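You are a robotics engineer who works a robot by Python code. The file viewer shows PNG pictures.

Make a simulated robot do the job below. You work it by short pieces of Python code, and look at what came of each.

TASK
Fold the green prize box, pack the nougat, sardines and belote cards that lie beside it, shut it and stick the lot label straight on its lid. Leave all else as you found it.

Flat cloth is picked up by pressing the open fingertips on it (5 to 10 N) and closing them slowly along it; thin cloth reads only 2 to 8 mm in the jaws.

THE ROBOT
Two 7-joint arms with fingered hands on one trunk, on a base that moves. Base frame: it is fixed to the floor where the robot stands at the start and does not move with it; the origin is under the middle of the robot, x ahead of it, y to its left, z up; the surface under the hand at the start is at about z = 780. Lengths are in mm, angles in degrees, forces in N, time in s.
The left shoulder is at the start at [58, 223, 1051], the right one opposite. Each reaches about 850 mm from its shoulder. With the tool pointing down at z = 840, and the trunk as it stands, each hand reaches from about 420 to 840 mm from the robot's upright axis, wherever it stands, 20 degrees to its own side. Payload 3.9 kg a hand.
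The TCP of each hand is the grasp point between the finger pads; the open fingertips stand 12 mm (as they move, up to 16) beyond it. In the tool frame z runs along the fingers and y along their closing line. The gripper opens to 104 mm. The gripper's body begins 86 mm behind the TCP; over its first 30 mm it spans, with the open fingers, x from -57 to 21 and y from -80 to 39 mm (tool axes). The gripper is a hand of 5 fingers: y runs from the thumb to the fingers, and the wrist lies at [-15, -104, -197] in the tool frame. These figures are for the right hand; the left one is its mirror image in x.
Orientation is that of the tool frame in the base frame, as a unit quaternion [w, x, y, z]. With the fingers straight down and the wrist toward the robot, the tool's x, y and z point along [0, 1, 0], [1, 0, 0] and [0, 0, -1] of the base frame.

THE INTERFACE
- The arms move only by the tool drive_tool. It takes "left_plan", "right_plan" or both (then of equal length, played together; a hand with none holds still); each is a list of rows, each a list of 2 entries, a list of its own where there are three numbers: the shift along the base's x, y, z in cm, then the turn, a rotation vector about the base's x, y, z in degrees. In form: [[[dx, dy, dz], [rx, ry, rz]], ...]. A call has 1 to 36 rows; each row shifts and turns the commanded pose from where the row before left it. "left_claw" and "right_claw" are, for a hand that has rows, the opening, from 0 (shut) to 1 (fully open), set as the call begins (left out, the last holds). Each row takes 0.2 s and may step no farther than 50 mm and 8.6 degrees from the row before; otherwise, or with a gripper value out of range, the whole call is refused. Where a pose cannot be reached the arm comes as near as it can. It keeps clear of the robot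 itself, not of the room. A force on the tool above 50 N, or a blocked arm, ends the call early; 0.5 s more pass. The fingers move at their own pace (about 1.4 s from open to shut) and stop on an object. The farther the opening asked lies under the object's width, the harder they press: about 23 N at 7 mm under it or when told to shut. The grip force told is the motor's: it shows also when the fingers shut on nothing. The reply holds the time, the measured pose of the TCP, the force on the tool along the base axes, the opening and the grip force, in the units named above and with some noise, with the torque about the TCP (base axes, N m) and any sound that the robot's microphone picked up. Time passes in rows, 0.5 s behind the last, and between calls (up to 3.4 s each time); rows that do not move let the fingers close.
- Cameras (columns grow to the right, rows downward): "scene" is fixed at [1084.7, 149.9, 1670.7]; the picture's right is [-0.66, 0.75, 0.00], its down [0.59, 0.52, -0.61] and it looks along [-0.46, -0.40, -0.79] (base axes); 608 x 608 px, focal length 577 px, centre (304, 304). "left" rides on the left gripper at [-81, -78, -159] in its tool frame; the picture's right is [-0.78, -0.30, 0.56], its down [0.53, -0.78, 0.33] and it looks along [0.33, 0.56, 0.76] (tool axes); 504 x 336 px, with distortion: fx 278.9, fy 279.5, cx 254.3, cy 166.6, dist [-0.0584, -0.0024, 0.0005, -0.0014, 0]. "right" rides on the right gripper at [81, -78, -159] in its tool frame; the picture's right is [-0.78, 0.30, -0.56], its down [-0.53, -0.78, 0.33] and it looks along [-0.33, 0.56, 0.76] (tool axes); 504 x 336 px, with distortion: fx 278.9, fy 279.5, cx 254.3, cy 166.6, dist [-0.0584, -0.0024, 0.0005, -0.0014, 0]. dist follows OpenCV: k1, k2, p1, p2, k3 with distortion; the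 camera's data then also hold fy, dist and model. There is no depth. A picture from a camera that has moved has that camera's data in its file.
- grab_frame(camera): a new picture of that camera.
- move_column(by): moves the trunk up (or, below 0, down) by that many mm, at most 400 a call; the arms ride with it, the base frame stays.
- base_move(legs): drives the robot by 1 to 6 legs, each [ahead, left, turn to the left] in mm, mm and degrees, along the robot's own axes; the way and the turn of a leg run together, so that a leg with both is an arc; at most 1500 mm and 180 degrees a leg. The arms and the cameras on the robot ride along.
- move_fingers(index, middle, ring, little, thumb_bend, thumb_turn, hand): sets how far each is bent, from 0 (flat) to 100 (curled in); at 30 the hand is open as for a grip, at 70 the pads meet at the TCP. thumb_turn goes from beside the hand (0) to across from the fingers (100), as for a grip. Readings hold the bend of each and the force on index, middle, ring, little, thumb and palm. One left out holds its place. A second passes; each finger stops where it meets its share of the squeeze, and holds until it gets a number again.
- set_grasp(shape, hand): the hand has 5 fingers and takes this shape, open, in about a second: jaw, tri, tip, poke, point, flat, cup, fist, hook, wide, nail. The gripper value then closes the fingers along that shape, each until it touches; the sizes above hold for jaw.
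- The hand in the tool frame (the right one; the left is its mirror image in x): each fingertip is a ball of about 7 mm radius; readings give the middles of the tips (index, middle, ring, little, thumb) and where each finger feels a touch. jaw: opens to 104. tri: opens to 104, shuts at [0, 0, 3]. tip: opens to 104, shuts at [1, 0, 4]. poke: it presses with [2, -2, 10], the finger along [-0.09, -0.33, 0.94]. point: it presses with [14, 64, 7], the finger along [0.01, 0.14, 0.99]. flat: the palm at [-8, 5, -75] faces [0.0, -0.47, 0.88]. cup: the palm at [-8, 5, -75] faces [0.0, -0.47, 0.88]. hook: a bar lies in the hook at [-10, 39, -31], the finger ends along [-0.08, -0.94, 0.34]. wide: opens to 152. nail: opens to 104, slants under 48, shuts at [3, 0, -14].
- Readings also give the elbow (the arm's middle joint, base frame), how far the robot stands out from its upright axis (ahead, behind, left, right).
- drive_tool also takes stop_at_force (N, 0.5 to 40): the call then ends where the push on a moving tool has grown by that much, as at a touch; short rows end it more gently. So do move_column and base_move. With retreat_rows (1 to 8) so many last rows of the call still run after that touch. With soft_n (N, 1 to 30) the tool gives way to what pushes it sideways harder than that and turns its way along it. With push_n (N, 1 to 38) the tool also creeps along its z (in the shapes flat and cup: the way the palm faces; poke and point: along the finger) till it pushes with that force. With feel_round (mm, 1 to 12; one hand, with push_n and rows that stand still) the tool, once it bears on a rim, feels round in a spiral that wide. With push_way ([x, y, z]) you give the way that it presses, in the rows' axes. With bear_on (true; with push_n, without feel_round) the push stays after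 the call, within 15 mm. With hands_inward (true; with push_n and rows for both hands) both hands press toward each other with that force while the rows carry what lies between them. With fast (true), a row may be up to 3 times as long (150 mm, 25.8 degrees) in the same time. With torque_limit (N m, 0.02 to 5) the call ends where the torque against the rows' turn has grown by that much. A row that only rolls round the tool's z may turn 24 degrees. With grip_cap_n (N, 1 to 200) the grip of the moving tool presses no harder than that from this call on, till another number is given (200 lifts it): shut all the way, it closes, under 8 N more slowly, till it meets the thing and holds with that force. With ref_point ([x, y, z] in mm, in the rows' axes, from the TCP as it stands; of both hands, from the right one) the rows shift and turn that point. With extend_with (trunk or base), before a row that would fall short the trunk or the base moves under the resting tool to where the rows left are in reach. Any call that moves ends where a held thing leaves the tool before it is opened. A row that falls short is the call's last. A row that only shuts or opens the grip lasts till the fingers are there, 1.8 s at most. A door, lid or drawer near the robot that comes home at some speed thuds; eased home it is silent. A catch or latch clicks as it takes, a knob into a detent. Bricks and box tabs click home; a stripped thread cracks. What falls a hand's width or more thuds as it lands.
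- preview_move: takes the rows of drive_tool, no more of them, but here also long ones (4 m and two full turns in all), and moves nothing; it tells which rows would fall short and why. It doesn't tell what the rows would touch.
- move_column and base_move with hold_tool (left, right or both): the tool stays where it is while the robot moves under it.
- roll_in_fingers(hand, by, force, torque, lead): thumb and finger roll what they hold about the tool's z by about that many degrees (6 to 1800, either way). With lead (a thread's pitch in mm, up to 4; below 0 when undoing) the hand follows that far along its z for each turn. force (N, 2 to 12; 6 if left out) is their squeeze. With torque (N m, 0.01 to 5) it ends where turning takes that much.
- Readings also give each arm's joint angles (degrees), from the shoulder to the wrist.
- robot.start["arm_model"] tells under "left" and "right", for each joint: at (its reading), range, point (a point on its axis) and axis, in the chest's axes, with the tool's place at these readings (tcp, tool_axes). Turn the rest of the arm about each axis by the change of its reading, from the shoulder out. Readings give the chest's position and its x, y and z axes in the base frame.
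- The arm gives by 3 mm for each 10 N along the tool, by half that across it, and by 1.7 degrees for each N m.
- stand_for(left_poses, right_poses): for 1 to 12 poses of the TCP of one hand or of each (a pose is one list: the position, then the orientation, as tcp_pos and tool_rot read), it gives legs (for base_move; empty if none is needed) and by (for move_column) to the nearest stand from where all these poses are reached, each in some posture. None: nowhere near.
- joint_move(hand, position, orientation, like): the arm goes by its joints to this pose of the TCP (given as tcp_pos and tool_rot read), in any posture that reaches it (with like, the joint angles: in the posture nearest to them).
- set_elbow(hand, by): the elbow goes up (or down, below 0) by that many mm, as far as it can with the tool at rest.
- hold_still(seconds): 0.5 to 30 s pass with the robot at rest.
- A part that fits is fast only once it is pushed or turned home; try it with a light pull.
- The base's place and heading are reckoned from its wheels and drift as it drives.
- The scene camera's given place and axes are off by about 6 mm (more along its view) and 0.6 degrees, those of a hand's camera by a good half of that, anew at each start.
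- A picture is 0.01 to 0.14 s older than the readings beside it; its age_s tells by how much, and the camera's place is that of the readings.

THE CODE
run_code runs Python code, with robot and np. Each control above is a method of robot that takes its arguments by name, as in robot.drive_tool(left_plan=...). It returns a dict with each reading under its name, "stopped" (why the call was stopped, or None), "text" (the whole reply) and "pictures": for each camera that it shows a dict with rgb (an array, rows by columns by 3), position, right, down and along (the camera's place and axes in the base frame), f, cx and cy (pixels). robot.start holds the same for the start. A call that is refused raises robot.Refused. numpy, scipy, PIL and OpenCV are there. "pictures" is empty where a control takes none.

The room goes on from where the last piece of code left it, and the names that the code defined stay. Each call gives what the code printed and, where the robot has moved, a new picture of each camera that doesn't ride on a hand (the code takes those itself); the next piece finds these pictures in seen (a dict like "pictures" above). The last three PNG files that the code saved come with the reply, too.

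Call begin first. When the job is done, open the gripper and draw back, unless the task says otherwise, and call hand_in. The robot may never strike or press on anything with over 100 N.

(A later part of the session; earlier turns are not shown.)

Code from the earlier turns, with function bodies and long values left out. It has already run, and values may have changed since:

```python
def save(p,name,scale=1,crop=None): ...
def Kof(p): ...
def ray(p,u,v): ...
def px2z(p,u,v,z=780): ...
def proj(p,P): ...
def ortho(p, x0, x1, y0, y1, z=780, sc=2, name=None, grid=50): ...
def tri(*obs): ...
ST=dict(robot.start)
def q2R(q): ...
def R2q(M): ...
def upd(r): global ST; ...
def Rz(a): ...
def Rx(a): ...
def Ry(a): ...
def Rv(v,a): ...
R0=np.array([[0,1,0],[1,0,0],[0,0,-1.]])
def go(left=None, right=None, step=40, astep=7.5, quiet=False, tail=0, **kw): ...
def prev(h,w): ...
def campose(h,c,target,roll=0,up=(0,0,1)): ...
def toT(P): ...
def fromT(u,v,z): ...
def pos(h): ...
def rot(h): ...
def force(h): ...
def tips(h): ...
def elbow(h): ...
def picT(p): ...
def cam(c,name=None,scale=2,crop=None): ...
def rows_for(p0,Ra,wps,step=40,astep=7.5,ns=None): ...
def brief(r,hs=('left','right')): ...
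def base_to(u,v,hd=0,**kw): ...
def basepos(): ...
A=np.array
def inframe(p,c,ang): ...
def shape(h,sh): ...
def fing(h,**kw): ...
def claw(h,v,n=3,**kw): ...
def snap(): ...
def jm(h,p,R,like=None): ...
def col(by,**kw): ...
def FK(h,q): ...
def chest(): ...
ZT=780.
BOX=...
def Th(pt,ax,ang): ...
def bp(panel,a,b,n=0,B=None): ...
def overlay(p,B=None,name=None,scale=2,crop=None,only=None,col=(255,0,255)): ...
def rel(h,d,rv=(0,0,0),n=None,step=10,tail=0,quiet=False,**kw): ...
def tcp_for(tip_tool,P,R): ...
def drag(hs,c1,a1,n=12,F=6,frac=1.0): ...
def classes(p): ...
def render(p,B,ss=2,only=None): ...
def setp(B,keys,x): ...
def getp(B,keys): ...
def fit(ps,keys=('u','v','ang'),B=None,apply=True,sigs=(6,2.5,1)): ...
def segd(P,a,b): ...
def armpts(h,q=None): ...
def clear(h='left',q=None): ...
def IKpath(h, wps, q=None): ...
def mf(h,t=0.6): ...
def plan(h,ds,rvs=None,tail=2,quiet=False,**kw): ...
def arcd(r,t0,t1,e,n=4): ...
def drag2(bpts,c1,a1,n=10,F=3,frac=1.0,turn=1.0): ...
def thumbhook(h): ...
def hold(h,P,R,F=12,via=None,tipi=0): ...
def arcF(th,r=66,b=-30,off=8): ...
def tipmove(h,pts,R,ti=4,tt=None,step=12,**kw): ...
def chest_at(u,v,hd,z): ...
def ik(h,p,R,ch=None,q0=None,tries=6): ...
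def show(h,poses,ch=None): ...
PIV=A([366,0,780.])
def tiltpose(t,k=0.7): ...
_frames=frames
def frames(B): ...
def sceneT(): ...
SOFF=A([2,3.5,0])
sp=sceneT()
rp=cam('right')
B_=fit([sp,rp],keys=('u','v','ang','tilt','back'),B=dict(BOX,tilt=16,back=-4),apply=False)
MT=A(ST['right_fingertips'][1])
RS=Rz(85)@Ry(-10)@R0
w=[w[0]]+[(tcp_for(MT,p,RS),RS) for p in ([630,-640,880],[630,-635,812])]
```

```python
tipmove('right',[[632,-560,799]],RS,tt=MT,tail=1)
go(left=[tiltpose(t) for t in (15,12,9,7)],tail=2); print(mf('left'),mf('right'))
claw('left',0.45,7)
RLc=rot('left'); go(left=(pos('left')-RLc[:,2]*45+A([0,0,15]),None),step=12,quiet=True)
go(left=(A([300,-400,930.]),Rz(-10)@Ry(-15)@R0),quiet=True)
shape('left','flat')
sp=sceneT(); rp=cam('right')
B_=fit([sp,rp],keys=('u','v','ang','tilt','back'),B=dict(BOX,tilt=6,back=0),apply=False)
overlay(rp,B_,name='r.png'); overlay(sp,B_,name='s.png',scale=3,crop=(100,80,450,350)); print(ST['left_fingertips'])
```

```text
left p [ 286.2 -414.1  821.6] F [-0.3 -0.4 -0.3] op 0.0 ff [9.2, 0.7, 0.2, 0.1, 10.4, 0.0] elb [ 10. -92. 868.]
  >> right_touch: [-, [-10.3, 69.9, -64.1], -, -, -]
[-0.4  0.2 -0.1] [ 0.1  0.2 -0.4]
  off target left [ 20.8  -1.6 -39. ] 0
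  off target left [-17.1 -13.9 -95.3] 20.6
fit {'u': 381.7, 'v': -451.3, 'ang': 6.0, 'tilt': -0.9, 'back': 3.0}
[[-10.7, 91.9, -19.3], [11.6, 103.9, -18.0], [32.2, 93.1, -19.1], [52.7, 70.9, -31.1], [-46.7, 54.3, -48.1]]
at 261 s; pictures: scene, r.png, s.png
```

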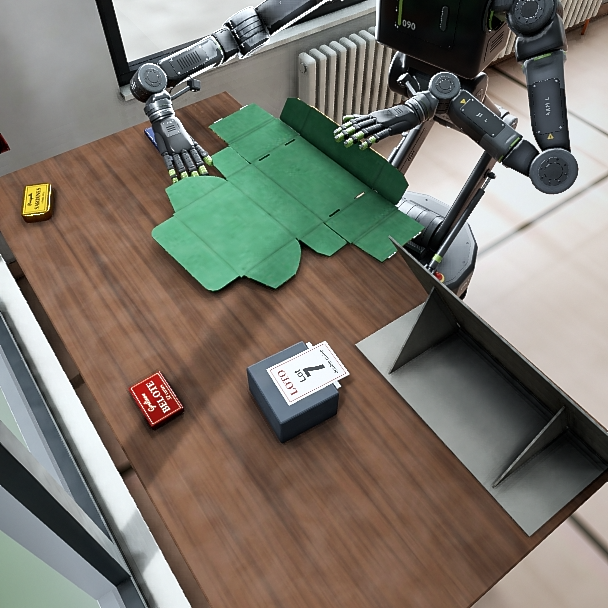

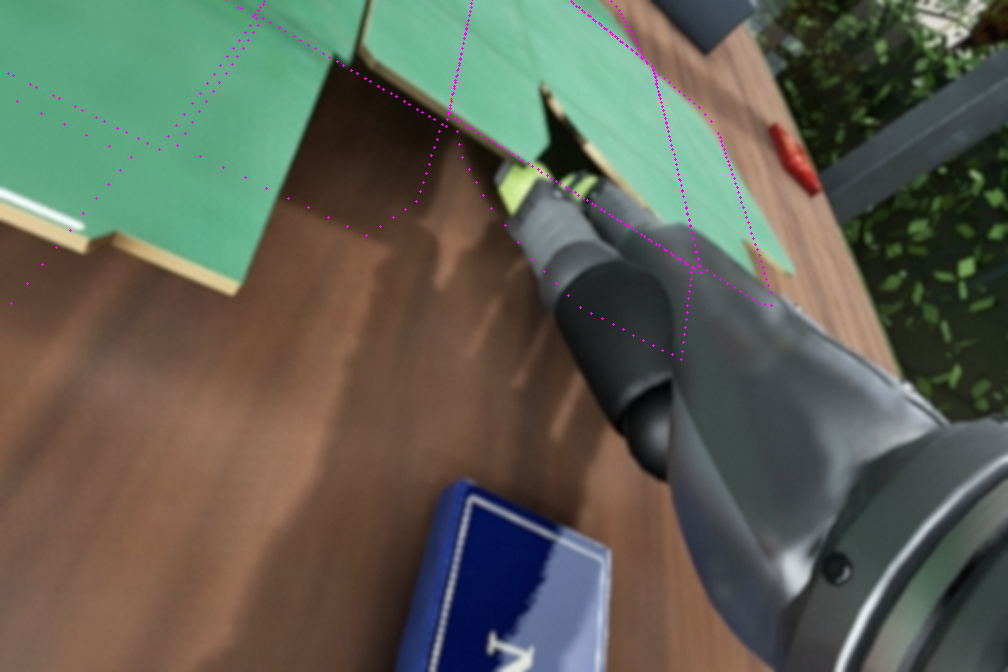

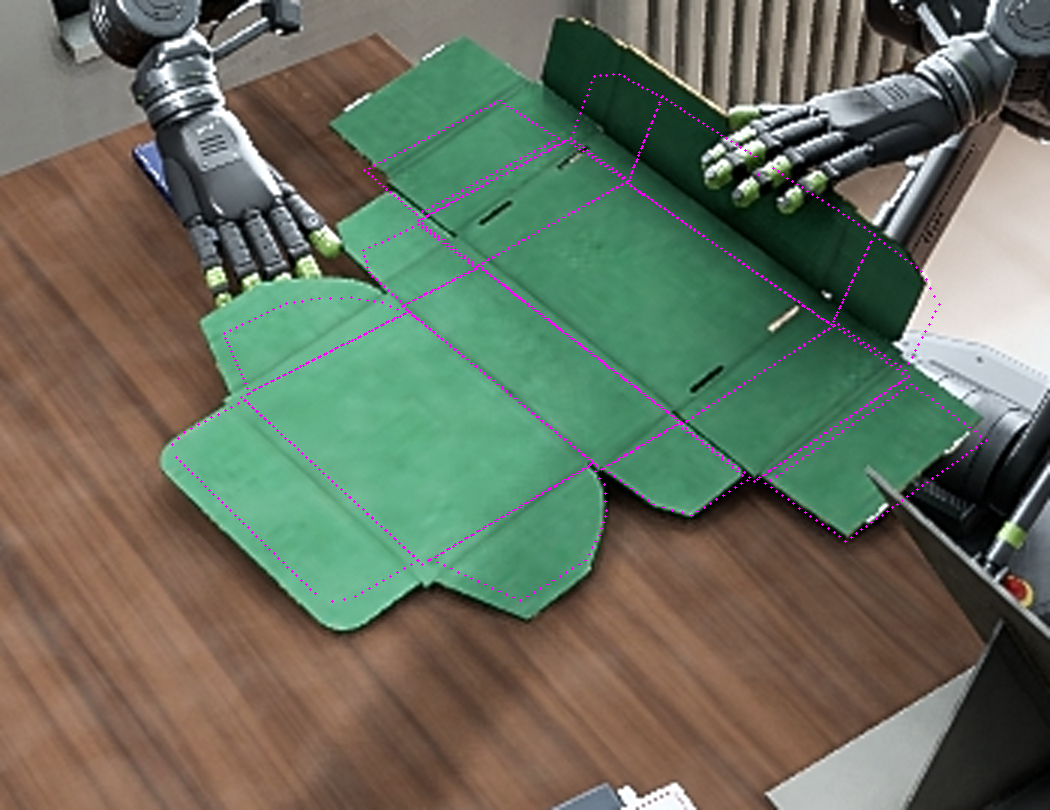

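```python
r=upd(robot.hold_still(seconds=0.6)); brief(r); print(ST['left_joint angles'],ST.get('left_touch'),ST.get('right_touch')); print(rot('left')*100); print(tips('left')); print(armpts('left')); print(chest())
cam('left','l.png'); None
```

```text
left p [ 282.8 -413.9  834.7] F [ 0.2 -0.1  0.1] op 0.0 ff [0.1, 0.0, 0.0, 0.1, 0.0, 0.0] elb [ 14. -96. 870.]
right p [ 609.5 -658.9  762.9] F [-0.5 -1.3  0. ] op 0.1 ff [0.1, 0.2, 0.1, 0.0, 0.3, 0.0] elb [ 313. -849.  950.]
  >> right_touch: [-, -, -, -, [43.4, 59.3, -53.0]]
[38.4, 39.0, -80.9, 143.8, -29.0, -79.3, 69.1] [[-4.9, 0.9, 5.6], [9.3, -2.2, 5.6], None, None, [0.7, -3.9, 2.1]] [None, None, None, None, [43.4, 59.3, -53.0]]
[[  9.8  81.3  57.4]
 [ 99.5  -8.4  -5.1]
 [  0.6  57.6 -81.7]]
[[ 346.7 -432.9  912.1]
 [ 359.3 -410.6  911.1]
 [ 351.2 -387.5  910.3]
 [ 328.3 -364.3  904.5]
 [ 297.2 -456.2  904.9]]
(array([ -76. , -313. , 1094.8]), array([ 13.7, -91.8, 869.5]), array([  85. , -378.6,  936.7]), array([ 281.9, -412.4,  836.2]))
(array([ -55.5, -540.8, 1099. ]), array([[ 1. , -0.3,  0.1],
       [ 0.3,  1. ,  0. ],
       [-0.1,  0. ,  1. ]]))
at 262 s; pictures: scene, l.png
```

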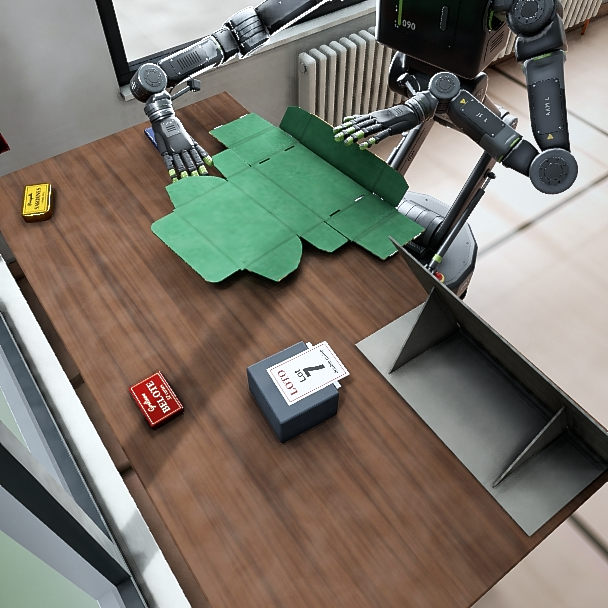

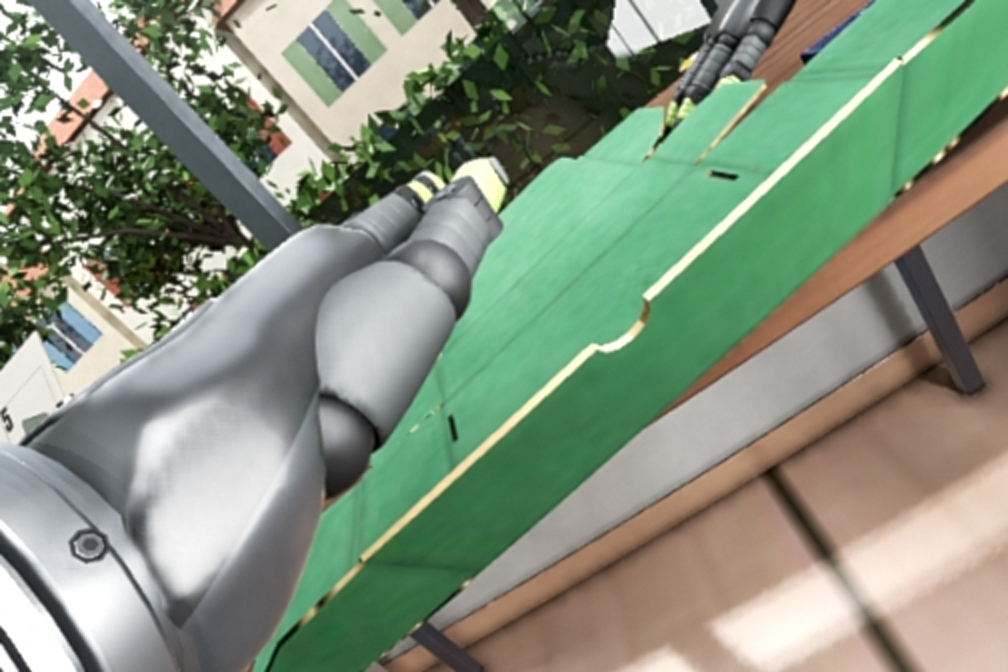

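```python
def upd(r):
    if 'left_tcp_pos' in r or 'right_tcp_pos' in r:
        for k in ('left_touch','right_touch'): ST.pop(k,None)
        ST.update(r)
    return r
_go=go
def go(*a,**k):
    r=_go(*a,**k)
    if k.get('quiet') and not r['stopped']:
        for l in r['text'].split('\n'):
            if 'reach' in l or 'short' in l or 'sound' in l or 'heard' in l: print('  >>',l)
    return r
def frames(B):
    F=_frames(B); c=[B['c'][0],B['c'][1],ZT+1]; M=np.eye(4)
    if B.get('tilt',0): M=Th(PIV,[0,-1,0],B['tilt'])
    if B.get('roll',0) or B.get('pitch',0) or B.get('dz',0):
        M=Th(c,[1,0,0],B.get('roll',0))@Th(c,[0,-1,0],B.get('pitch',0)); M[2,3]+=B.get('dz',0)
    return {k:M@v for k,v in F.items()}
BOX.update(roll=0,pitch=0,dz=0,tilt=0)
sp=sceneT(); rp=cam('right'); lp=cam('left')
B_=fit([sp],keys=('u','v','ang','roll','pitch','dz'),B=dict(BOX,c=[385,-435],ang=6,roll=-5,pitch=5,dz=15),apply=False)
B_=fit([sp,rp,lp],keys=('u','v','ang','roll','pitch','dz','front'),B=B_,apply=False)
overlay(rp,B_,name='r.png'); overlay(sp,B_,name='s.png',scale=3,crop=(100,80,450,350)); overlay(lp,B_,name='l.png')
Fi=np.linalg.inv(frames(B_)['base']); print([(Fi@np.r_[t,1])[:3] for t in tips('right')])
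```

```text
fit {'u': 409.1, 'v': -438.2, 'ang': 10.2, 'roll': -3.2, 'pitch': 6.1, 'dz': 21.6}
fit {'u': 400.6, 'v': -447.4, 'ang': 10.0, 'roll': -3.2, 'pitch': 5.5, 'dz': 11.6, 'front': 80.7}
[array([ 180.6, -154.9,  -15.1]), array([ 204.5, -150.1,  -20. ]), array([ 223.8, -165.7,  -20.2]), array([ 238.8, -192.9,  -15.6]), array([ 143.8, -189.2,    0.1])]
at 262 s; pictures: r.png, s.png, l.png
```

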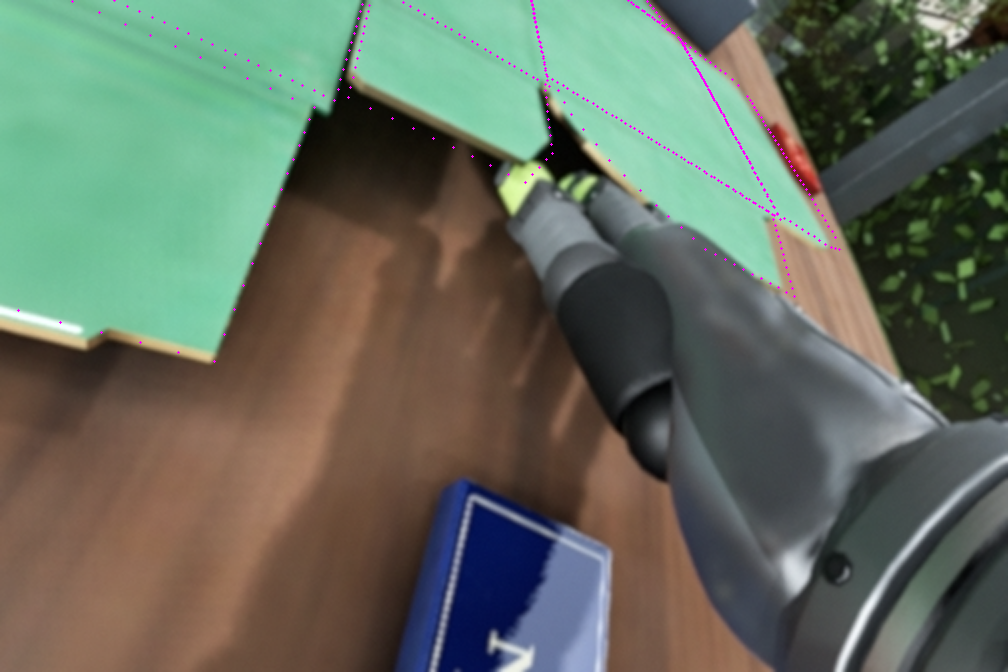

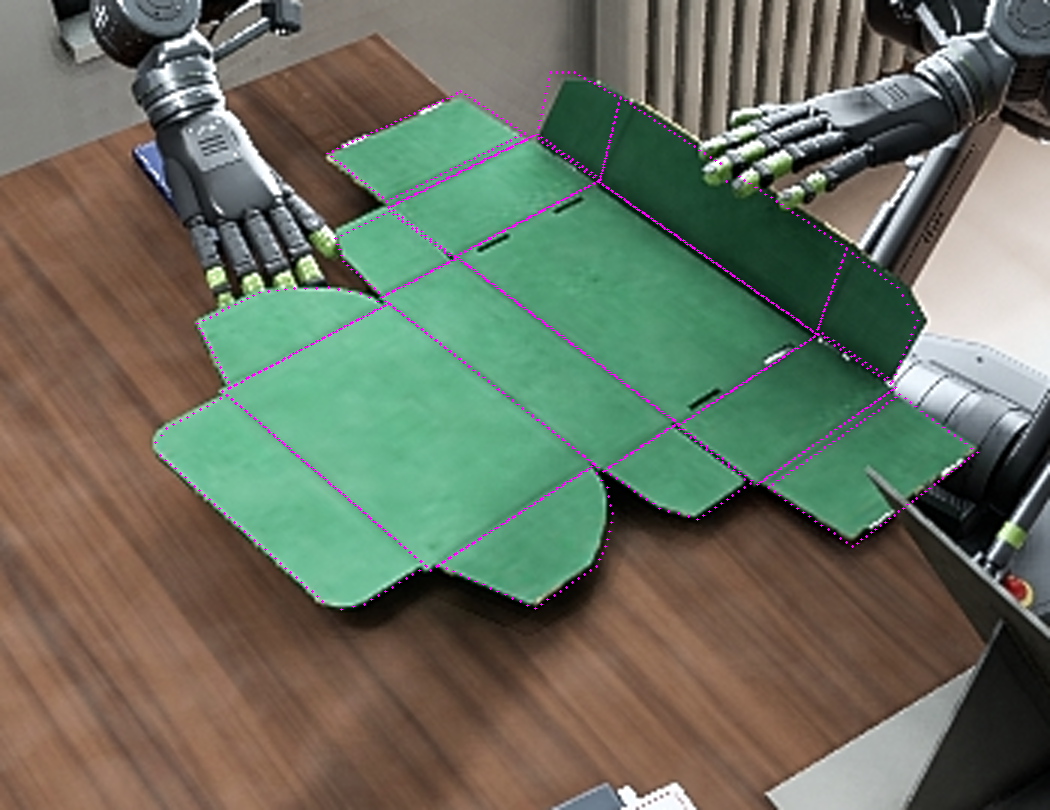

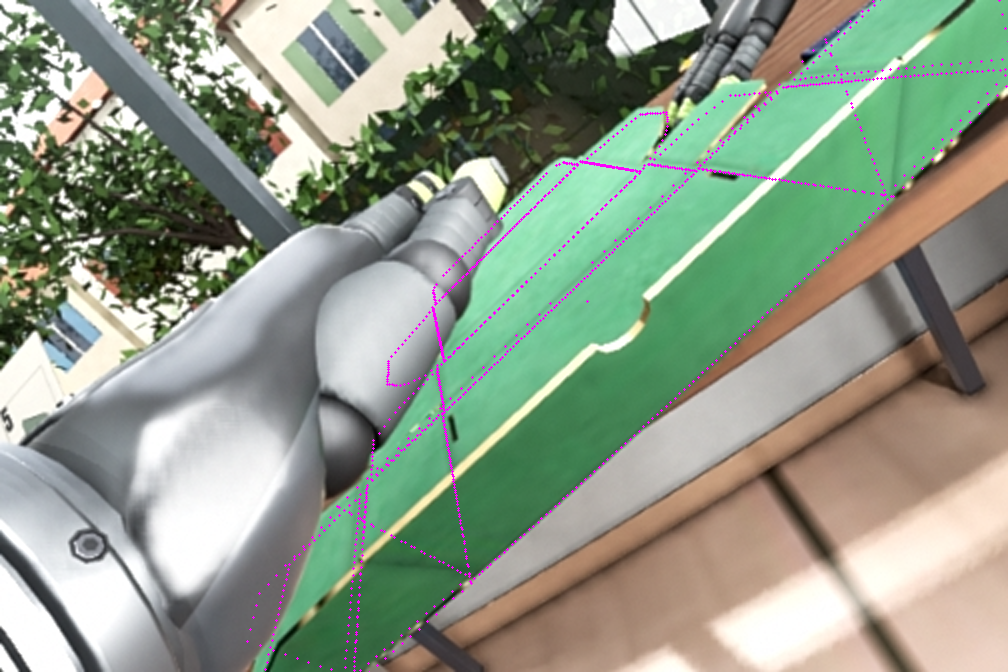

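```python
BOX.update(c=[402,-445],ang=10,front=61,roll=0,pitch=0,dz=0)
MTL=A(ST['left_fingertips'][1]); RHf=Rz(-25)@Ry(15)@R0
w=[(A([340,-390,880.]),Rz(-10)@Ry(-20)@R0),(tcp_for(MTL,bp('base',25,0,110),RHf),RHf),(tcp_for(MTL,bp('base',25,0,40),RHf),RHf)]
IKpath('left',w); r=prev('left',w)
if 'every row' in r['text']:
    go(left=w,step=25,tail=1); print(tips('left'),ST['left_joint angles'])
    overlay(cam('left'),B_,name='l.png')
```

```text
left q [ 58.  38. -66. 138.  18. -81.  59.] err 0 elbow [ 84. -75. 935.] board 354
left q [ 76.  26. -63. 116.  65. -97.  40.] err 0 elbow [ 170. -117.  999.] board 328
left q [ 69.  27. -68. 116.  57. -90.  39.] err 0 elbow [ 150. -114.  964.] board 320
every row is in reach
left fingertips at the last pose, as now bent (base frame): [[294.0, -542.0, 829.0], [313.0, -527.0, 820.0], [321.0, -505.0, 827.0], [317.0, -476.0, 842.0], [249.0, -542.0, 860.0]]
left p [ 324.6 -406.3  829. ] F [ 0.4 -0.1  0.1] op 0.0 ff [0.0, 0.0, 0.0, 0.0, 0.1, 0.0] elb [ 152. -115.  967.]
[[ 411.3 -460.2  828. ]
 [ 426.4 -441.4  819.4]
 [ 429.2 -418.2  826.8]
 [ 419.3 -390.7  842.3]
 [ 367.4 -470.7  859.7]] [69.6, 27.7, -68.5, 116.2, 57.3, -90.3, 39.0]
at 265 s; pictures: scene, l.png
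```

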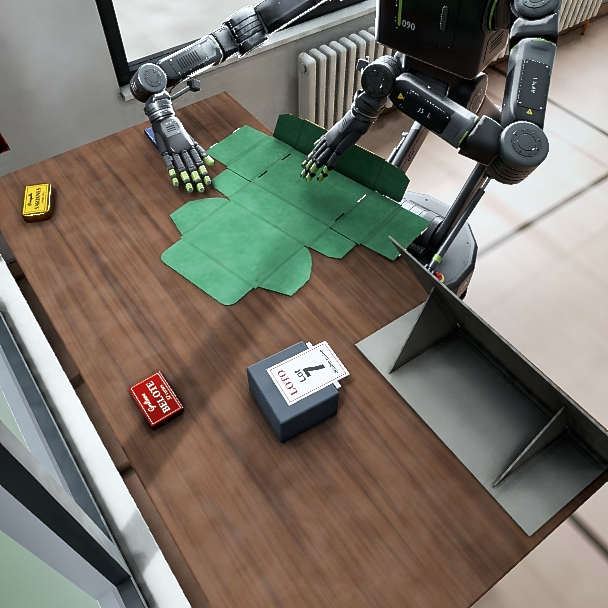

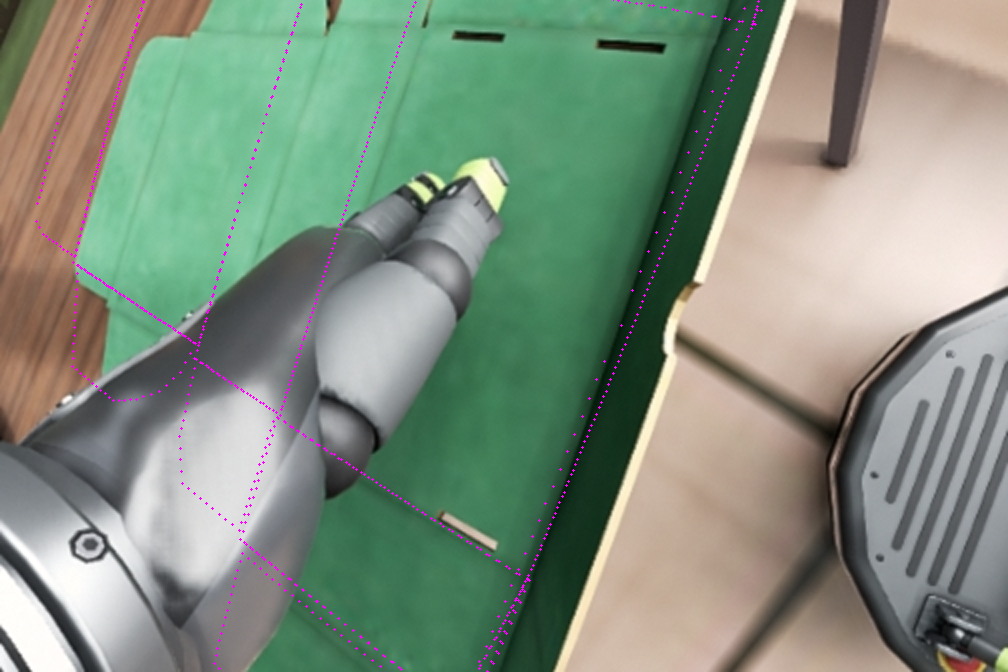

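```python
go(left=(pos('left')+A([30,0,60]),None),right=(pos('right')+A([0,-20,50]),None),quiet=True)
sp=sceneT(); rp=cam('right'); lp=cam('left')
B_=fit([sp],keys=('u','v','ang','front'),B=dict(BOX,c=[390,-425],ang=13),apply=False)
B_=fit([rp,lp],keys=('u','v','ang'),B=B_,apply=False)
overlay(rp,B_,name='r.png'); overlay(sp,B_,name='s.png',scale=3,crop=(100,80,450,350)); overlay(lp,B_,name='l.png'); None
```

```text
fit {'u': 408.9, 'v': -438.1, 'ang': 14.9, 'front': 62.8}
fit {'u': 407.1, 'v': -435.8, 'ang': 14.2}
at 267 s; pictures: scene, r.png, s.png, l.png
```

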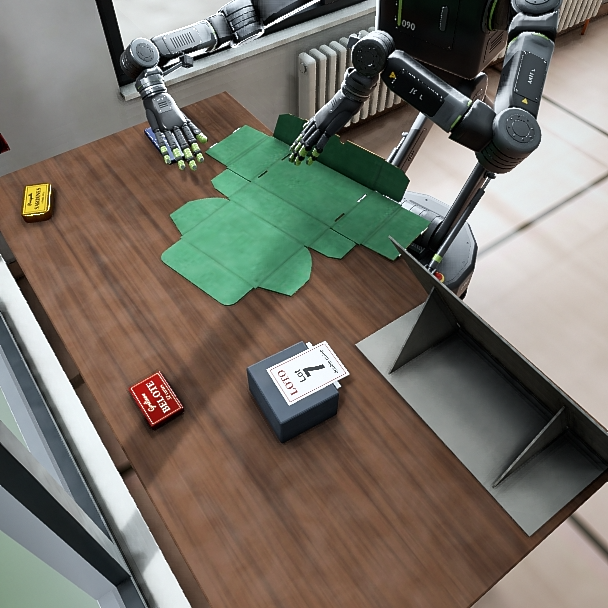

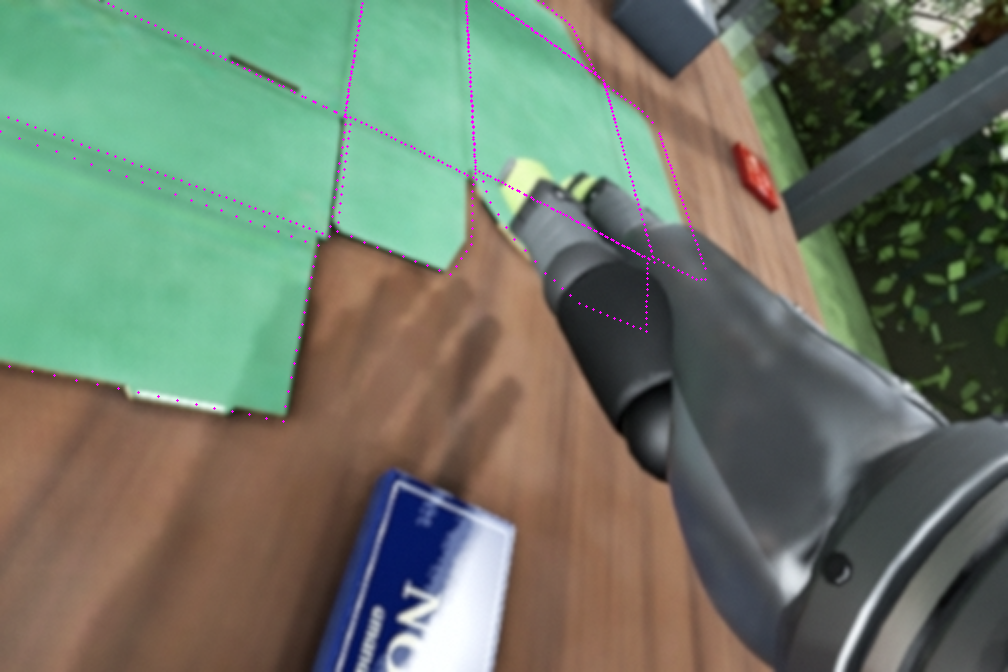

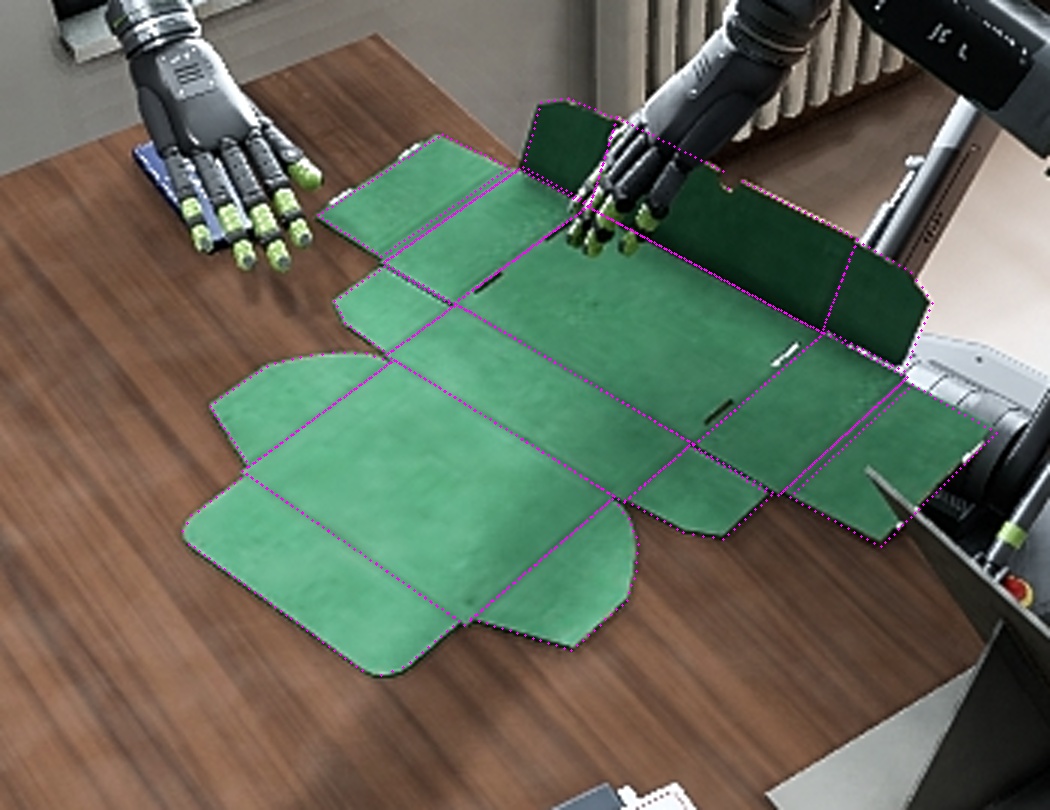

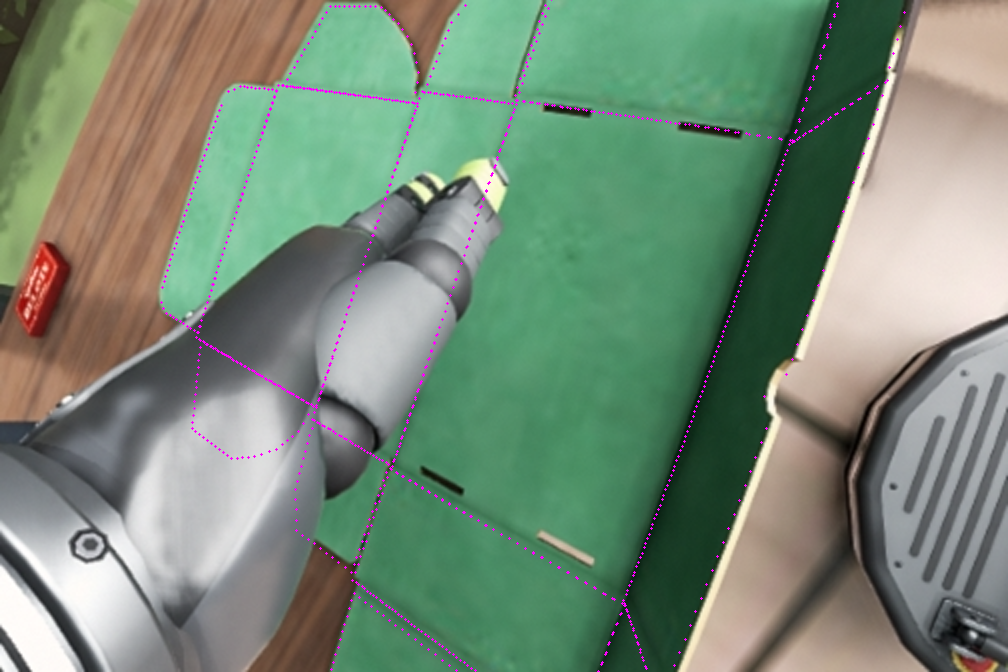

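```python
BOX.update(c=[408,-437],ang=14.6,front=62)
RHf=Rz(-45)@Ry(25)@R0
hold('left',bp('base',0,20),RHf,F=4,tipi=1)
RQ=Rz(15)@Ry(30)@R0
piv=tips('left')[1].copy(); piv[2]=0
p0=bp('base',-62,-100,13)
w=[(pos('right')+A([-30,0,90]),rot('right')),(tcp_for(MT,[480,-640,920],Rz(45)@Ry(10)@R0),Rz(45)@Ry(10)@R0),(tcp_for(MT,p0+A([0,0,90]),RQ),RQ),(tcp_for(MT,p0,RQ),RQ)]
IKpath('right',w); r=prev('right',w)
```

```text
left p [ 321.1 -352.2  813.7] F [ 0.7 -0.3  3. ] op 0.0 ff [0.0, 3.0, 0.0, 0.0, 0.0, 0.0] elb [142. -98. 975.]
hold tip [ 402.2 -418.9  788.3] board 323
right q [ 66.  44. -33.  66.  96. -87. -59.] err 0 elbow [ 308. -900.  987.] board 652
right q [ 54.  71. -33. 126.  80. -85.  18.] err 0 elbow [  214. -1013.  1028.] board 682
right q [  77.   35.  -58.  131.   83. -115.   88.] err 4 elbow [ 342. -844. 1013.] board 563
right q [  67.   39.  -67.  131.   67. -107.   83.] err 0 elbow [ 317. -866.  969.] board 550
every row is in reach
right fingertips at the last pose, as now bent (base frame): [[228.0, -596.0, 804.0], [235.0, -618.0, 794.0], [230.0, -641.0, 803.0], [219.0, -663.0, 824.0], [205.0, -569.0, 843.0]]
at 272 s; pictures: scene
```

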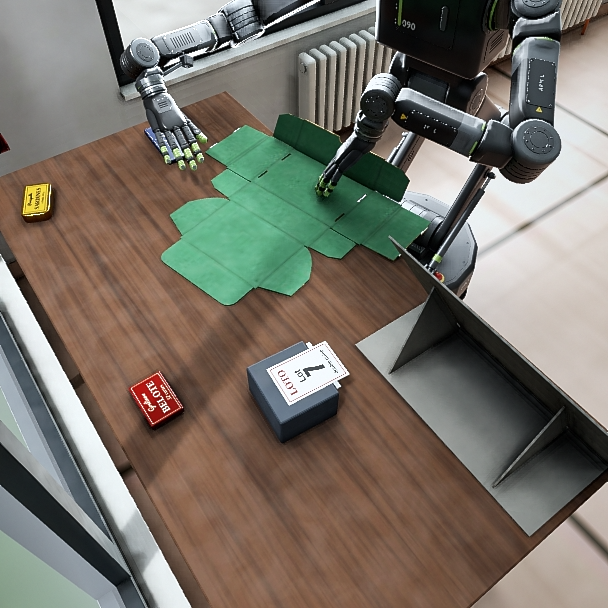

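```python
RQ=Rz(22)@Ry(30)@R0; p0=bp('base',-55,-108,13)
w=w[:2]+[(tcp_for(MT,p0+A([15,0,80]),RQ),RQ),(tcp_for(MT,p0,RQ),RQ)]
go(right=w,step=25,tail=1)
def rotp(p,piv,a): return piv+Rz(a)@(p-piv)
cur=0
for a in (-12,-20):
    tipmove('right',[rotp(p0,piv,x) for x in np.linspace(cur,a,4)[1:]],RQ,tt=MT,step=6,tail=1); cur=a
    B_=fit([sceneT()],B=dict(BOX,ang=14.6+a+6),apply=False); print(force('right'),ST.get('right_touch'))
```

```text
right p [ 281.2 -581.6  832. ] F [-0.4 -0.3 -0.5] op 0.1 ff [0.0, 0.0, 0.0, 0.1, 0.0, 0.0] elb [ 325. -891. 1017.]
fit {'u': 408.6, 'v': -437.9, 'ang': 14.8}
[-0.2 -0.3  0.8] None
fit {'u': 398.3, 'v': -439.2, 'ang': 10.1}
[2.  0.2 2.5] [[12.4, 93.1, -17.0], None, None, None, None]
at 281 s; pictures: scene
```

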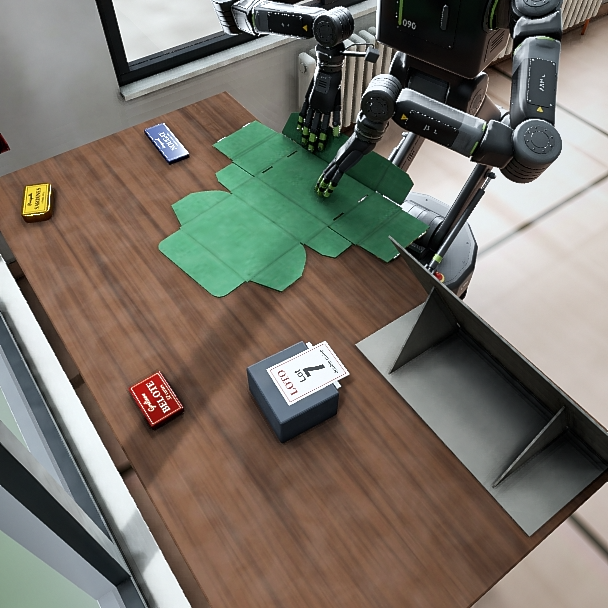

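```python
BOX.update(B_)
RQL=Rz(-35)@Ry(32)@R0
pl=bp('base',-97,245,-14); print(pl)
w=[(pos('left')+A([10,10,90]),rot('left')),(tcp_for(MTL,pl+A([20,0,130]),RQL),RQL),(tcp_for(MTL,pl+A([0,0,40]),RQL),RQL),(tcp_for(MTL,pl,RQL),RQL)]
IKpath('left',w); r=prev('left',w)
if 'every row' in r['text']:
    go(left=w,step=25,tail=1); print(tips('left'),clear())
    B_=fit([sceneT()],apply=False); overlay(cam('left'),B_,name='l.png')
```

```text
[ 259.7 -215.1  767. ]
left q [ 79.  30. -63. 107.  78. -99.  10.] err 0 elbow [ 158.  -95. 1019.] board 338
left q [  76.   66.  -52.  124.   93. -105.    6.] err 0 elbow [ -14.    7. 1055.] board 293
left q [ 63.  72. -58. 129.  82. -91.   4.] err 0 elbow [ -53.   10. 1039.] board 273
left q [ 59.  71. -61. 128.  76. -86.   3.] err 0 elbow [ -56.    8. 1028.] board 267
every row is in reach
left fingertips at the last pose, as now bent (base frame): [[184.0, -283.0, 774.0], [204.0, -272.0, 765.0], [216.0, -252.0, 773.0], [222.0, -226.0, 794.0], [148.0, -284.0, 815.0]]
left p [ 173.4 -169.4  805.1] F [ 0.5 -0.7 -0.4] op 0.0 ff [0.1, 0.1, 0.0, 0.0, 0.0, 0.1] elb [ -52.    5. 1031.]
  off target left [ 1.8 -2.3 -2.2] 0.9
[[ 245.6 -234.4  773.5]
 [ 261.6 -217.7  764.8]
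 [ 270.  -195.8  772.5]
 [ 270.4 -170.8  792. ]
 [ 210.  -243.6  814.6]] 267
fit {'u': 395.3, 'v': -440.6, 'ang': 9.9}
at 287 s; pictures: scene, l.png
```

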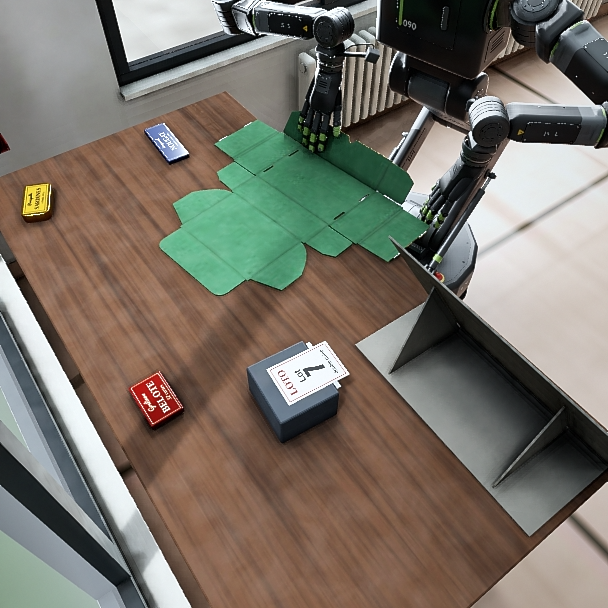

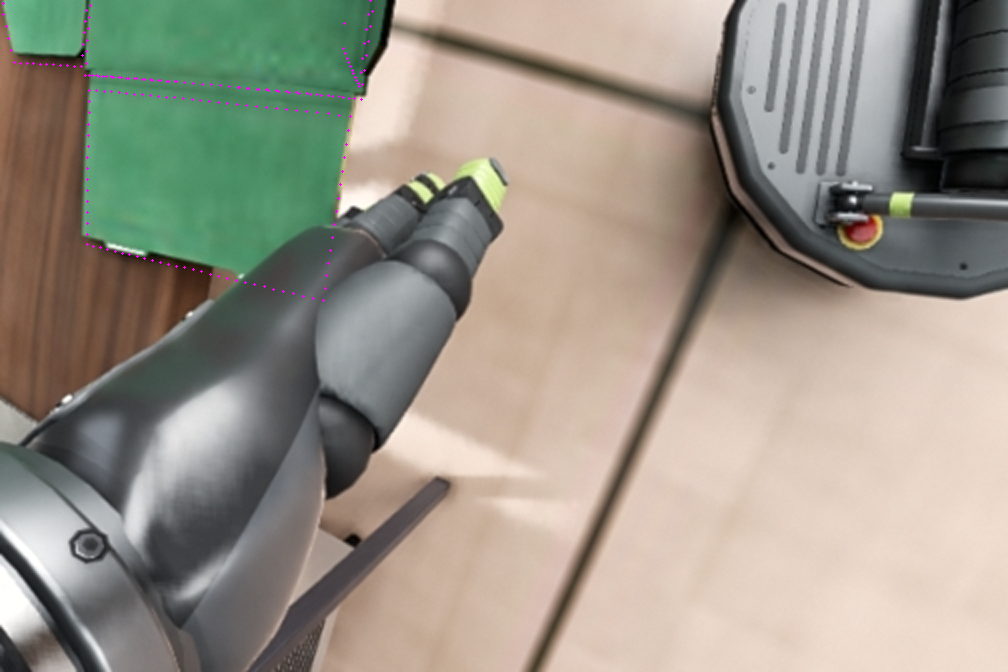

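```python
go(left=(pos('left')+A([60,0,0]),None),right=(pos('right')+A([-12,0,0]),None),step=5,tail=2)
B_=fit([sceneT()],B=dict(BOX,ang=0),apply=False); overlay(cam('left'),B_,name='l.png'); print(ST.get('left_touch'))
```

```text
left p [ 232.7 -170.6  804.6] F [ 0.7  0.5 -0.5] op 0.0 ff [0.1, 0.0, 0.1, 0.0, 0.1, 0.1] elb [   2.   -7. 1010.]
right p [ 224.9 -567.1  829.7] F [ 0.9 -0.4  0.1] op 0.1 ff [0.1, 0.1, 0.1, 0.0, 0.1, 0.0] elb [ 332. -863. 1003.]
fit {'u': 394.7, 'v': -453.4, 'ang': -3.2}
None
at 290 s; pictures: scene, l.png
```

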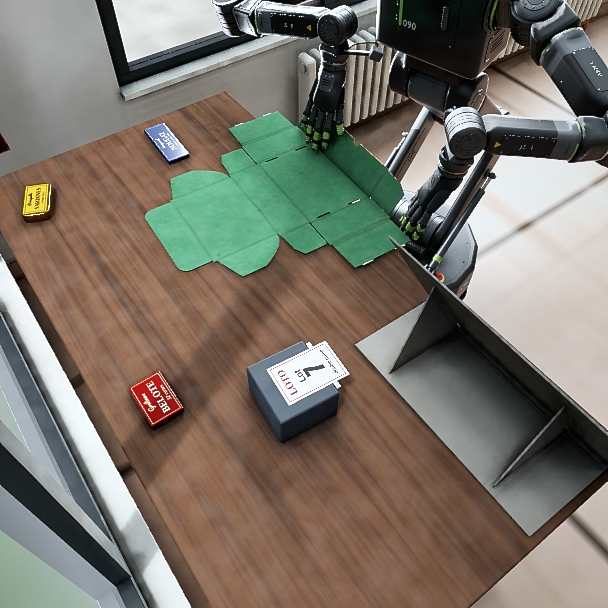

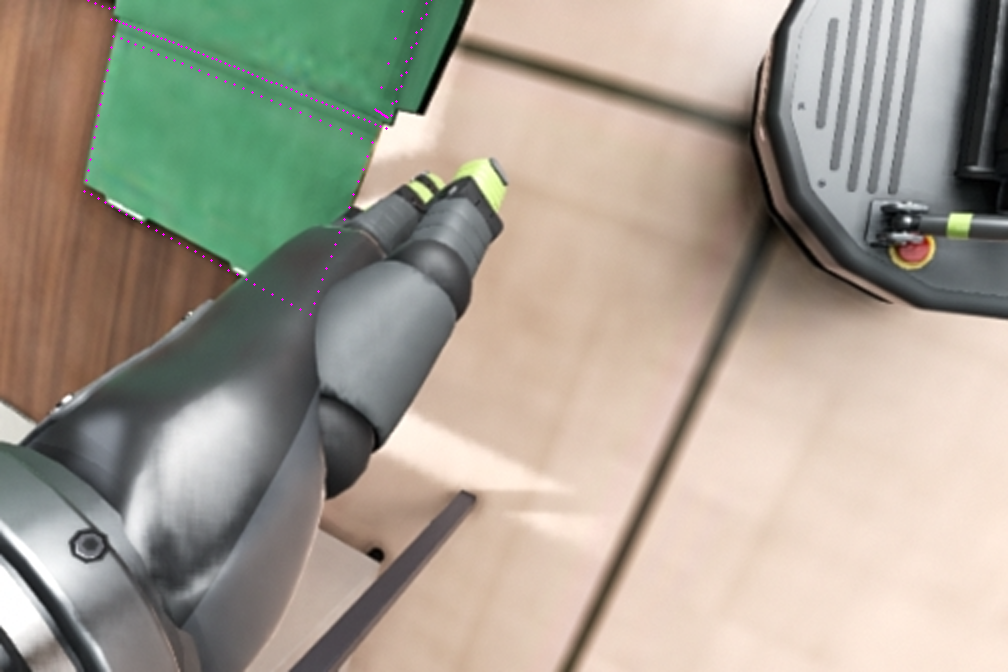

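```python
BOX.update(B_)
go(left=[(pos('left')+A([-15,0,0]),None),(pos('left')+A([20,0,130]),None),(A([380,-300,950.]),Rz(-20)@R0)],
   right=[(pos('right')+A([25,0,5]),None),(pos('right')+A([50,0,80]),None),(A([470,-700,920.]),Rz(35)@R0)],step=30,quiet=True)
base_to(-30,-550,15)
shape('left','jaw'); claw('left',0.9,5); print(ST['left_fingertips'])
sp=sceneT(); rp=cam('right'); lp=cam('left')
B_=fit([sp],keys=('u','v','ang','front'),apply=False)
B2=fit([rp,lp],keys=('u','v','ang'),B=B_,apply=False)
overlay(rp,B_,name='r.png'); overlay(lp,B_,name='l.png'); None
```

```text
left p [ 409.9 -310.3  948.6] F [ 0.  -0.1 -0.5] op 0.0 ff [0.0, 0.0, 0.1, 0.0, 0.0, 0.0] elb [ 125.  -55. 1032.]
right p [ 500.  -713.6  919.1] F [-0.1  0.4 -0.1] op 0.1 ff [0.0, 0.0, 0.0, 0.0, 0.0, 0.0] elb [  250. -1032.  1075.]
(array([ -31.1, -553.3]), 15.1)
[[-5.9, 52.6, 4.4], [10.9, 54.1, 4.1], [27.2, 53.1, 0.5], [43.4, 54.0, -18.6], [0.3, -53.2, 2.5]]
fit {'u': 395.5, 'v': -454.3, 'ang': -3.2, 'front': 57.1}
fit {'u': 394.8, 'v': -454.6, 'ang': -2.9}
at 299 s; pictures: scene, r.png, l.png
```

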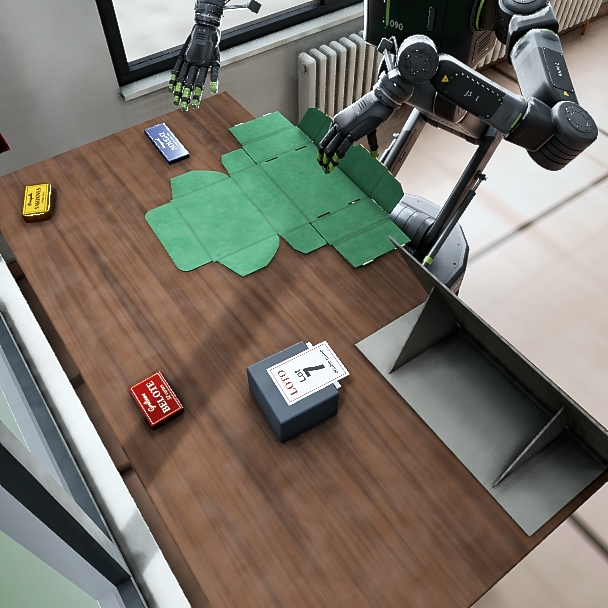

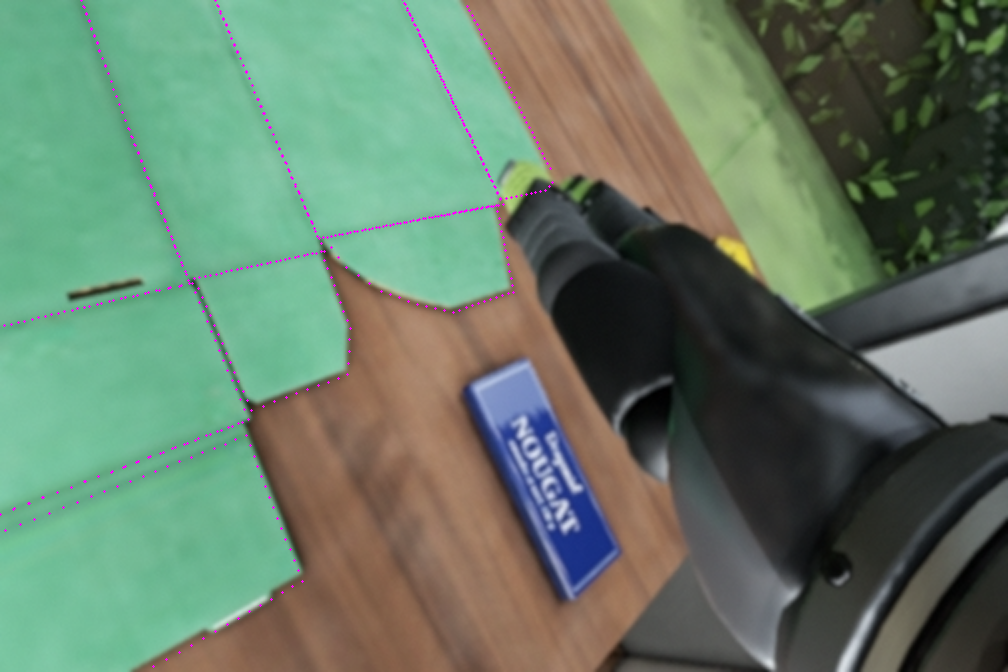

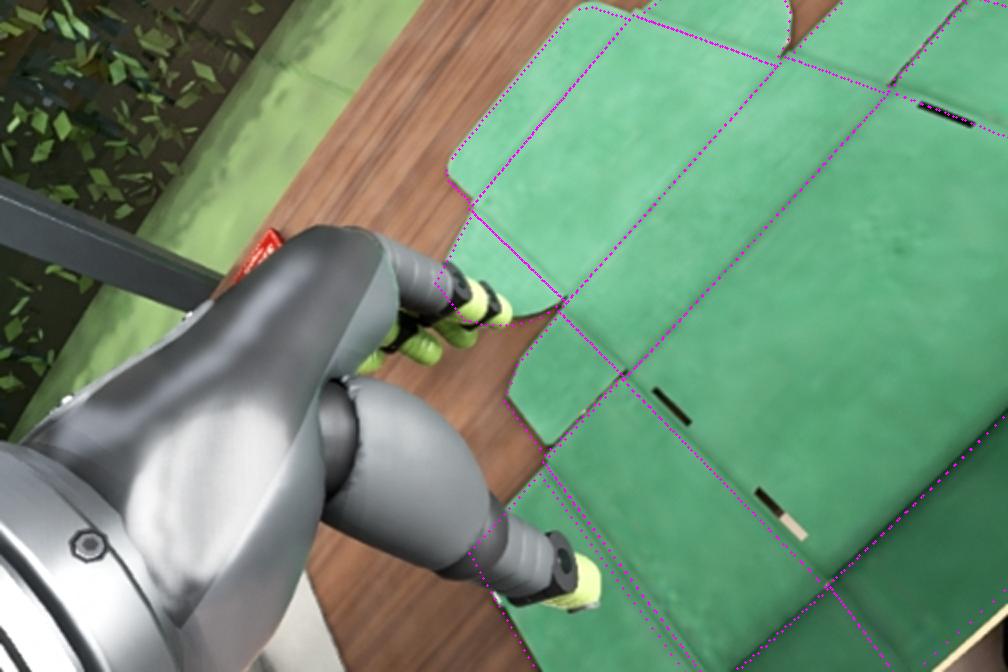

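```python
BOX.update(c=[395,-454.5],ang=-3.1,front=57)
RJ=Rz(-20)@Ry(-0.8)@R0
TTL=A(ST['left_fingertips'][4]); p=tcp_for(TTL,bp('base',-65,10,25),RJ)
w=[(p+A([0,0,80]),RJ),(p,RJ)]; IKpath('left',w)
go(left=w,step=25,tail=1)
rel('left',[0,0,-25],step=3,stop_at_force=2.5,quiet=True)
rel('left',[0,0,0],n=5,push_n=8); print(tips('left'),ST.get('left_touch'))
rel('left',[0,0,0],rv=[0,-15,0],n=10,ref_point=A([366,pos('left')[1],780])-pos('left'),tail=2); print(tips('left'),ST.get('left_touch'))
sp=sceneT(); rp=cam('right')
B_=fit([sp,rp],keys=('u','v','ang','tilt'),B=dict(BOX,tilt=14),apply=False)
overlay(rp,B_,name='r.png'); print(bp('fR',223,-178,0,B_),bp('fR',280,-178,0,B_),bp('eBR',138,-193,0,B_))
```

```text
left q [ 74.  25. -69. 122.  47. -87.  52.] err 0 elbow [ 198. -135.  987.] board 306
left q [ 66.  26. -76. 119.  36. -78.  51.] err 0 elbow [ 173. -133.  947.] board 298
left p [ 380.5 -458.4  806.9] F [ 0.4 -0.3  0.4] op 94.9 ff [0.1, 0.0, 0.0, 0.1, 0.0, 0.0] elb [ 168. -128.  944.]
left p [ 378.5 -458.8  792.2] F [-0.9  0.3  8. ] op 93.9 ff [0.0, 5.9, 0.0, 0.0, 2.2, 0.1] elb [ 164. -133.  936.]
[[ 427.  -482.8  789.3]
 [ 433.1 -467.2  789.5]
 [ 437.7 -451.5  793. ]
 [ 443.7 -436.4  812.2]
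 [ 327.1 -440.6  787.4]] [None, [9.1, 55.9, 12.1], None, None, [0.2, -55.5, 9.3]]
left p [ 375.  -459.9  796.4] F [-2.9  0.  10.7] op 95.7 ff [0.0, 2.5, 0.1, 0.0, 8.6, 0.1] elb [ 139. -125.  918.]
[[ 422.3 -483.1  805.1]
 [ 427.  -467.4  806.6]
 [ 432.2 -452.4  811.7]
 [ 433.3 -437.4  831.7]
 [ 327.6 -441.6  780.4]] [None, [7.9, 52.9, 12.8], None, None, [-0.4, -52.7, 9.0]]
fit {'u': 394.1, 'v': -453.7, 'ang': -2.9, 'tilt': 11.9}
[ 602.3 -642.9  830.9] [ 658.  -645.8  842.7] [ 518.5 -653.5  813.2]
at 307 s; pictures: scene, r.png
```

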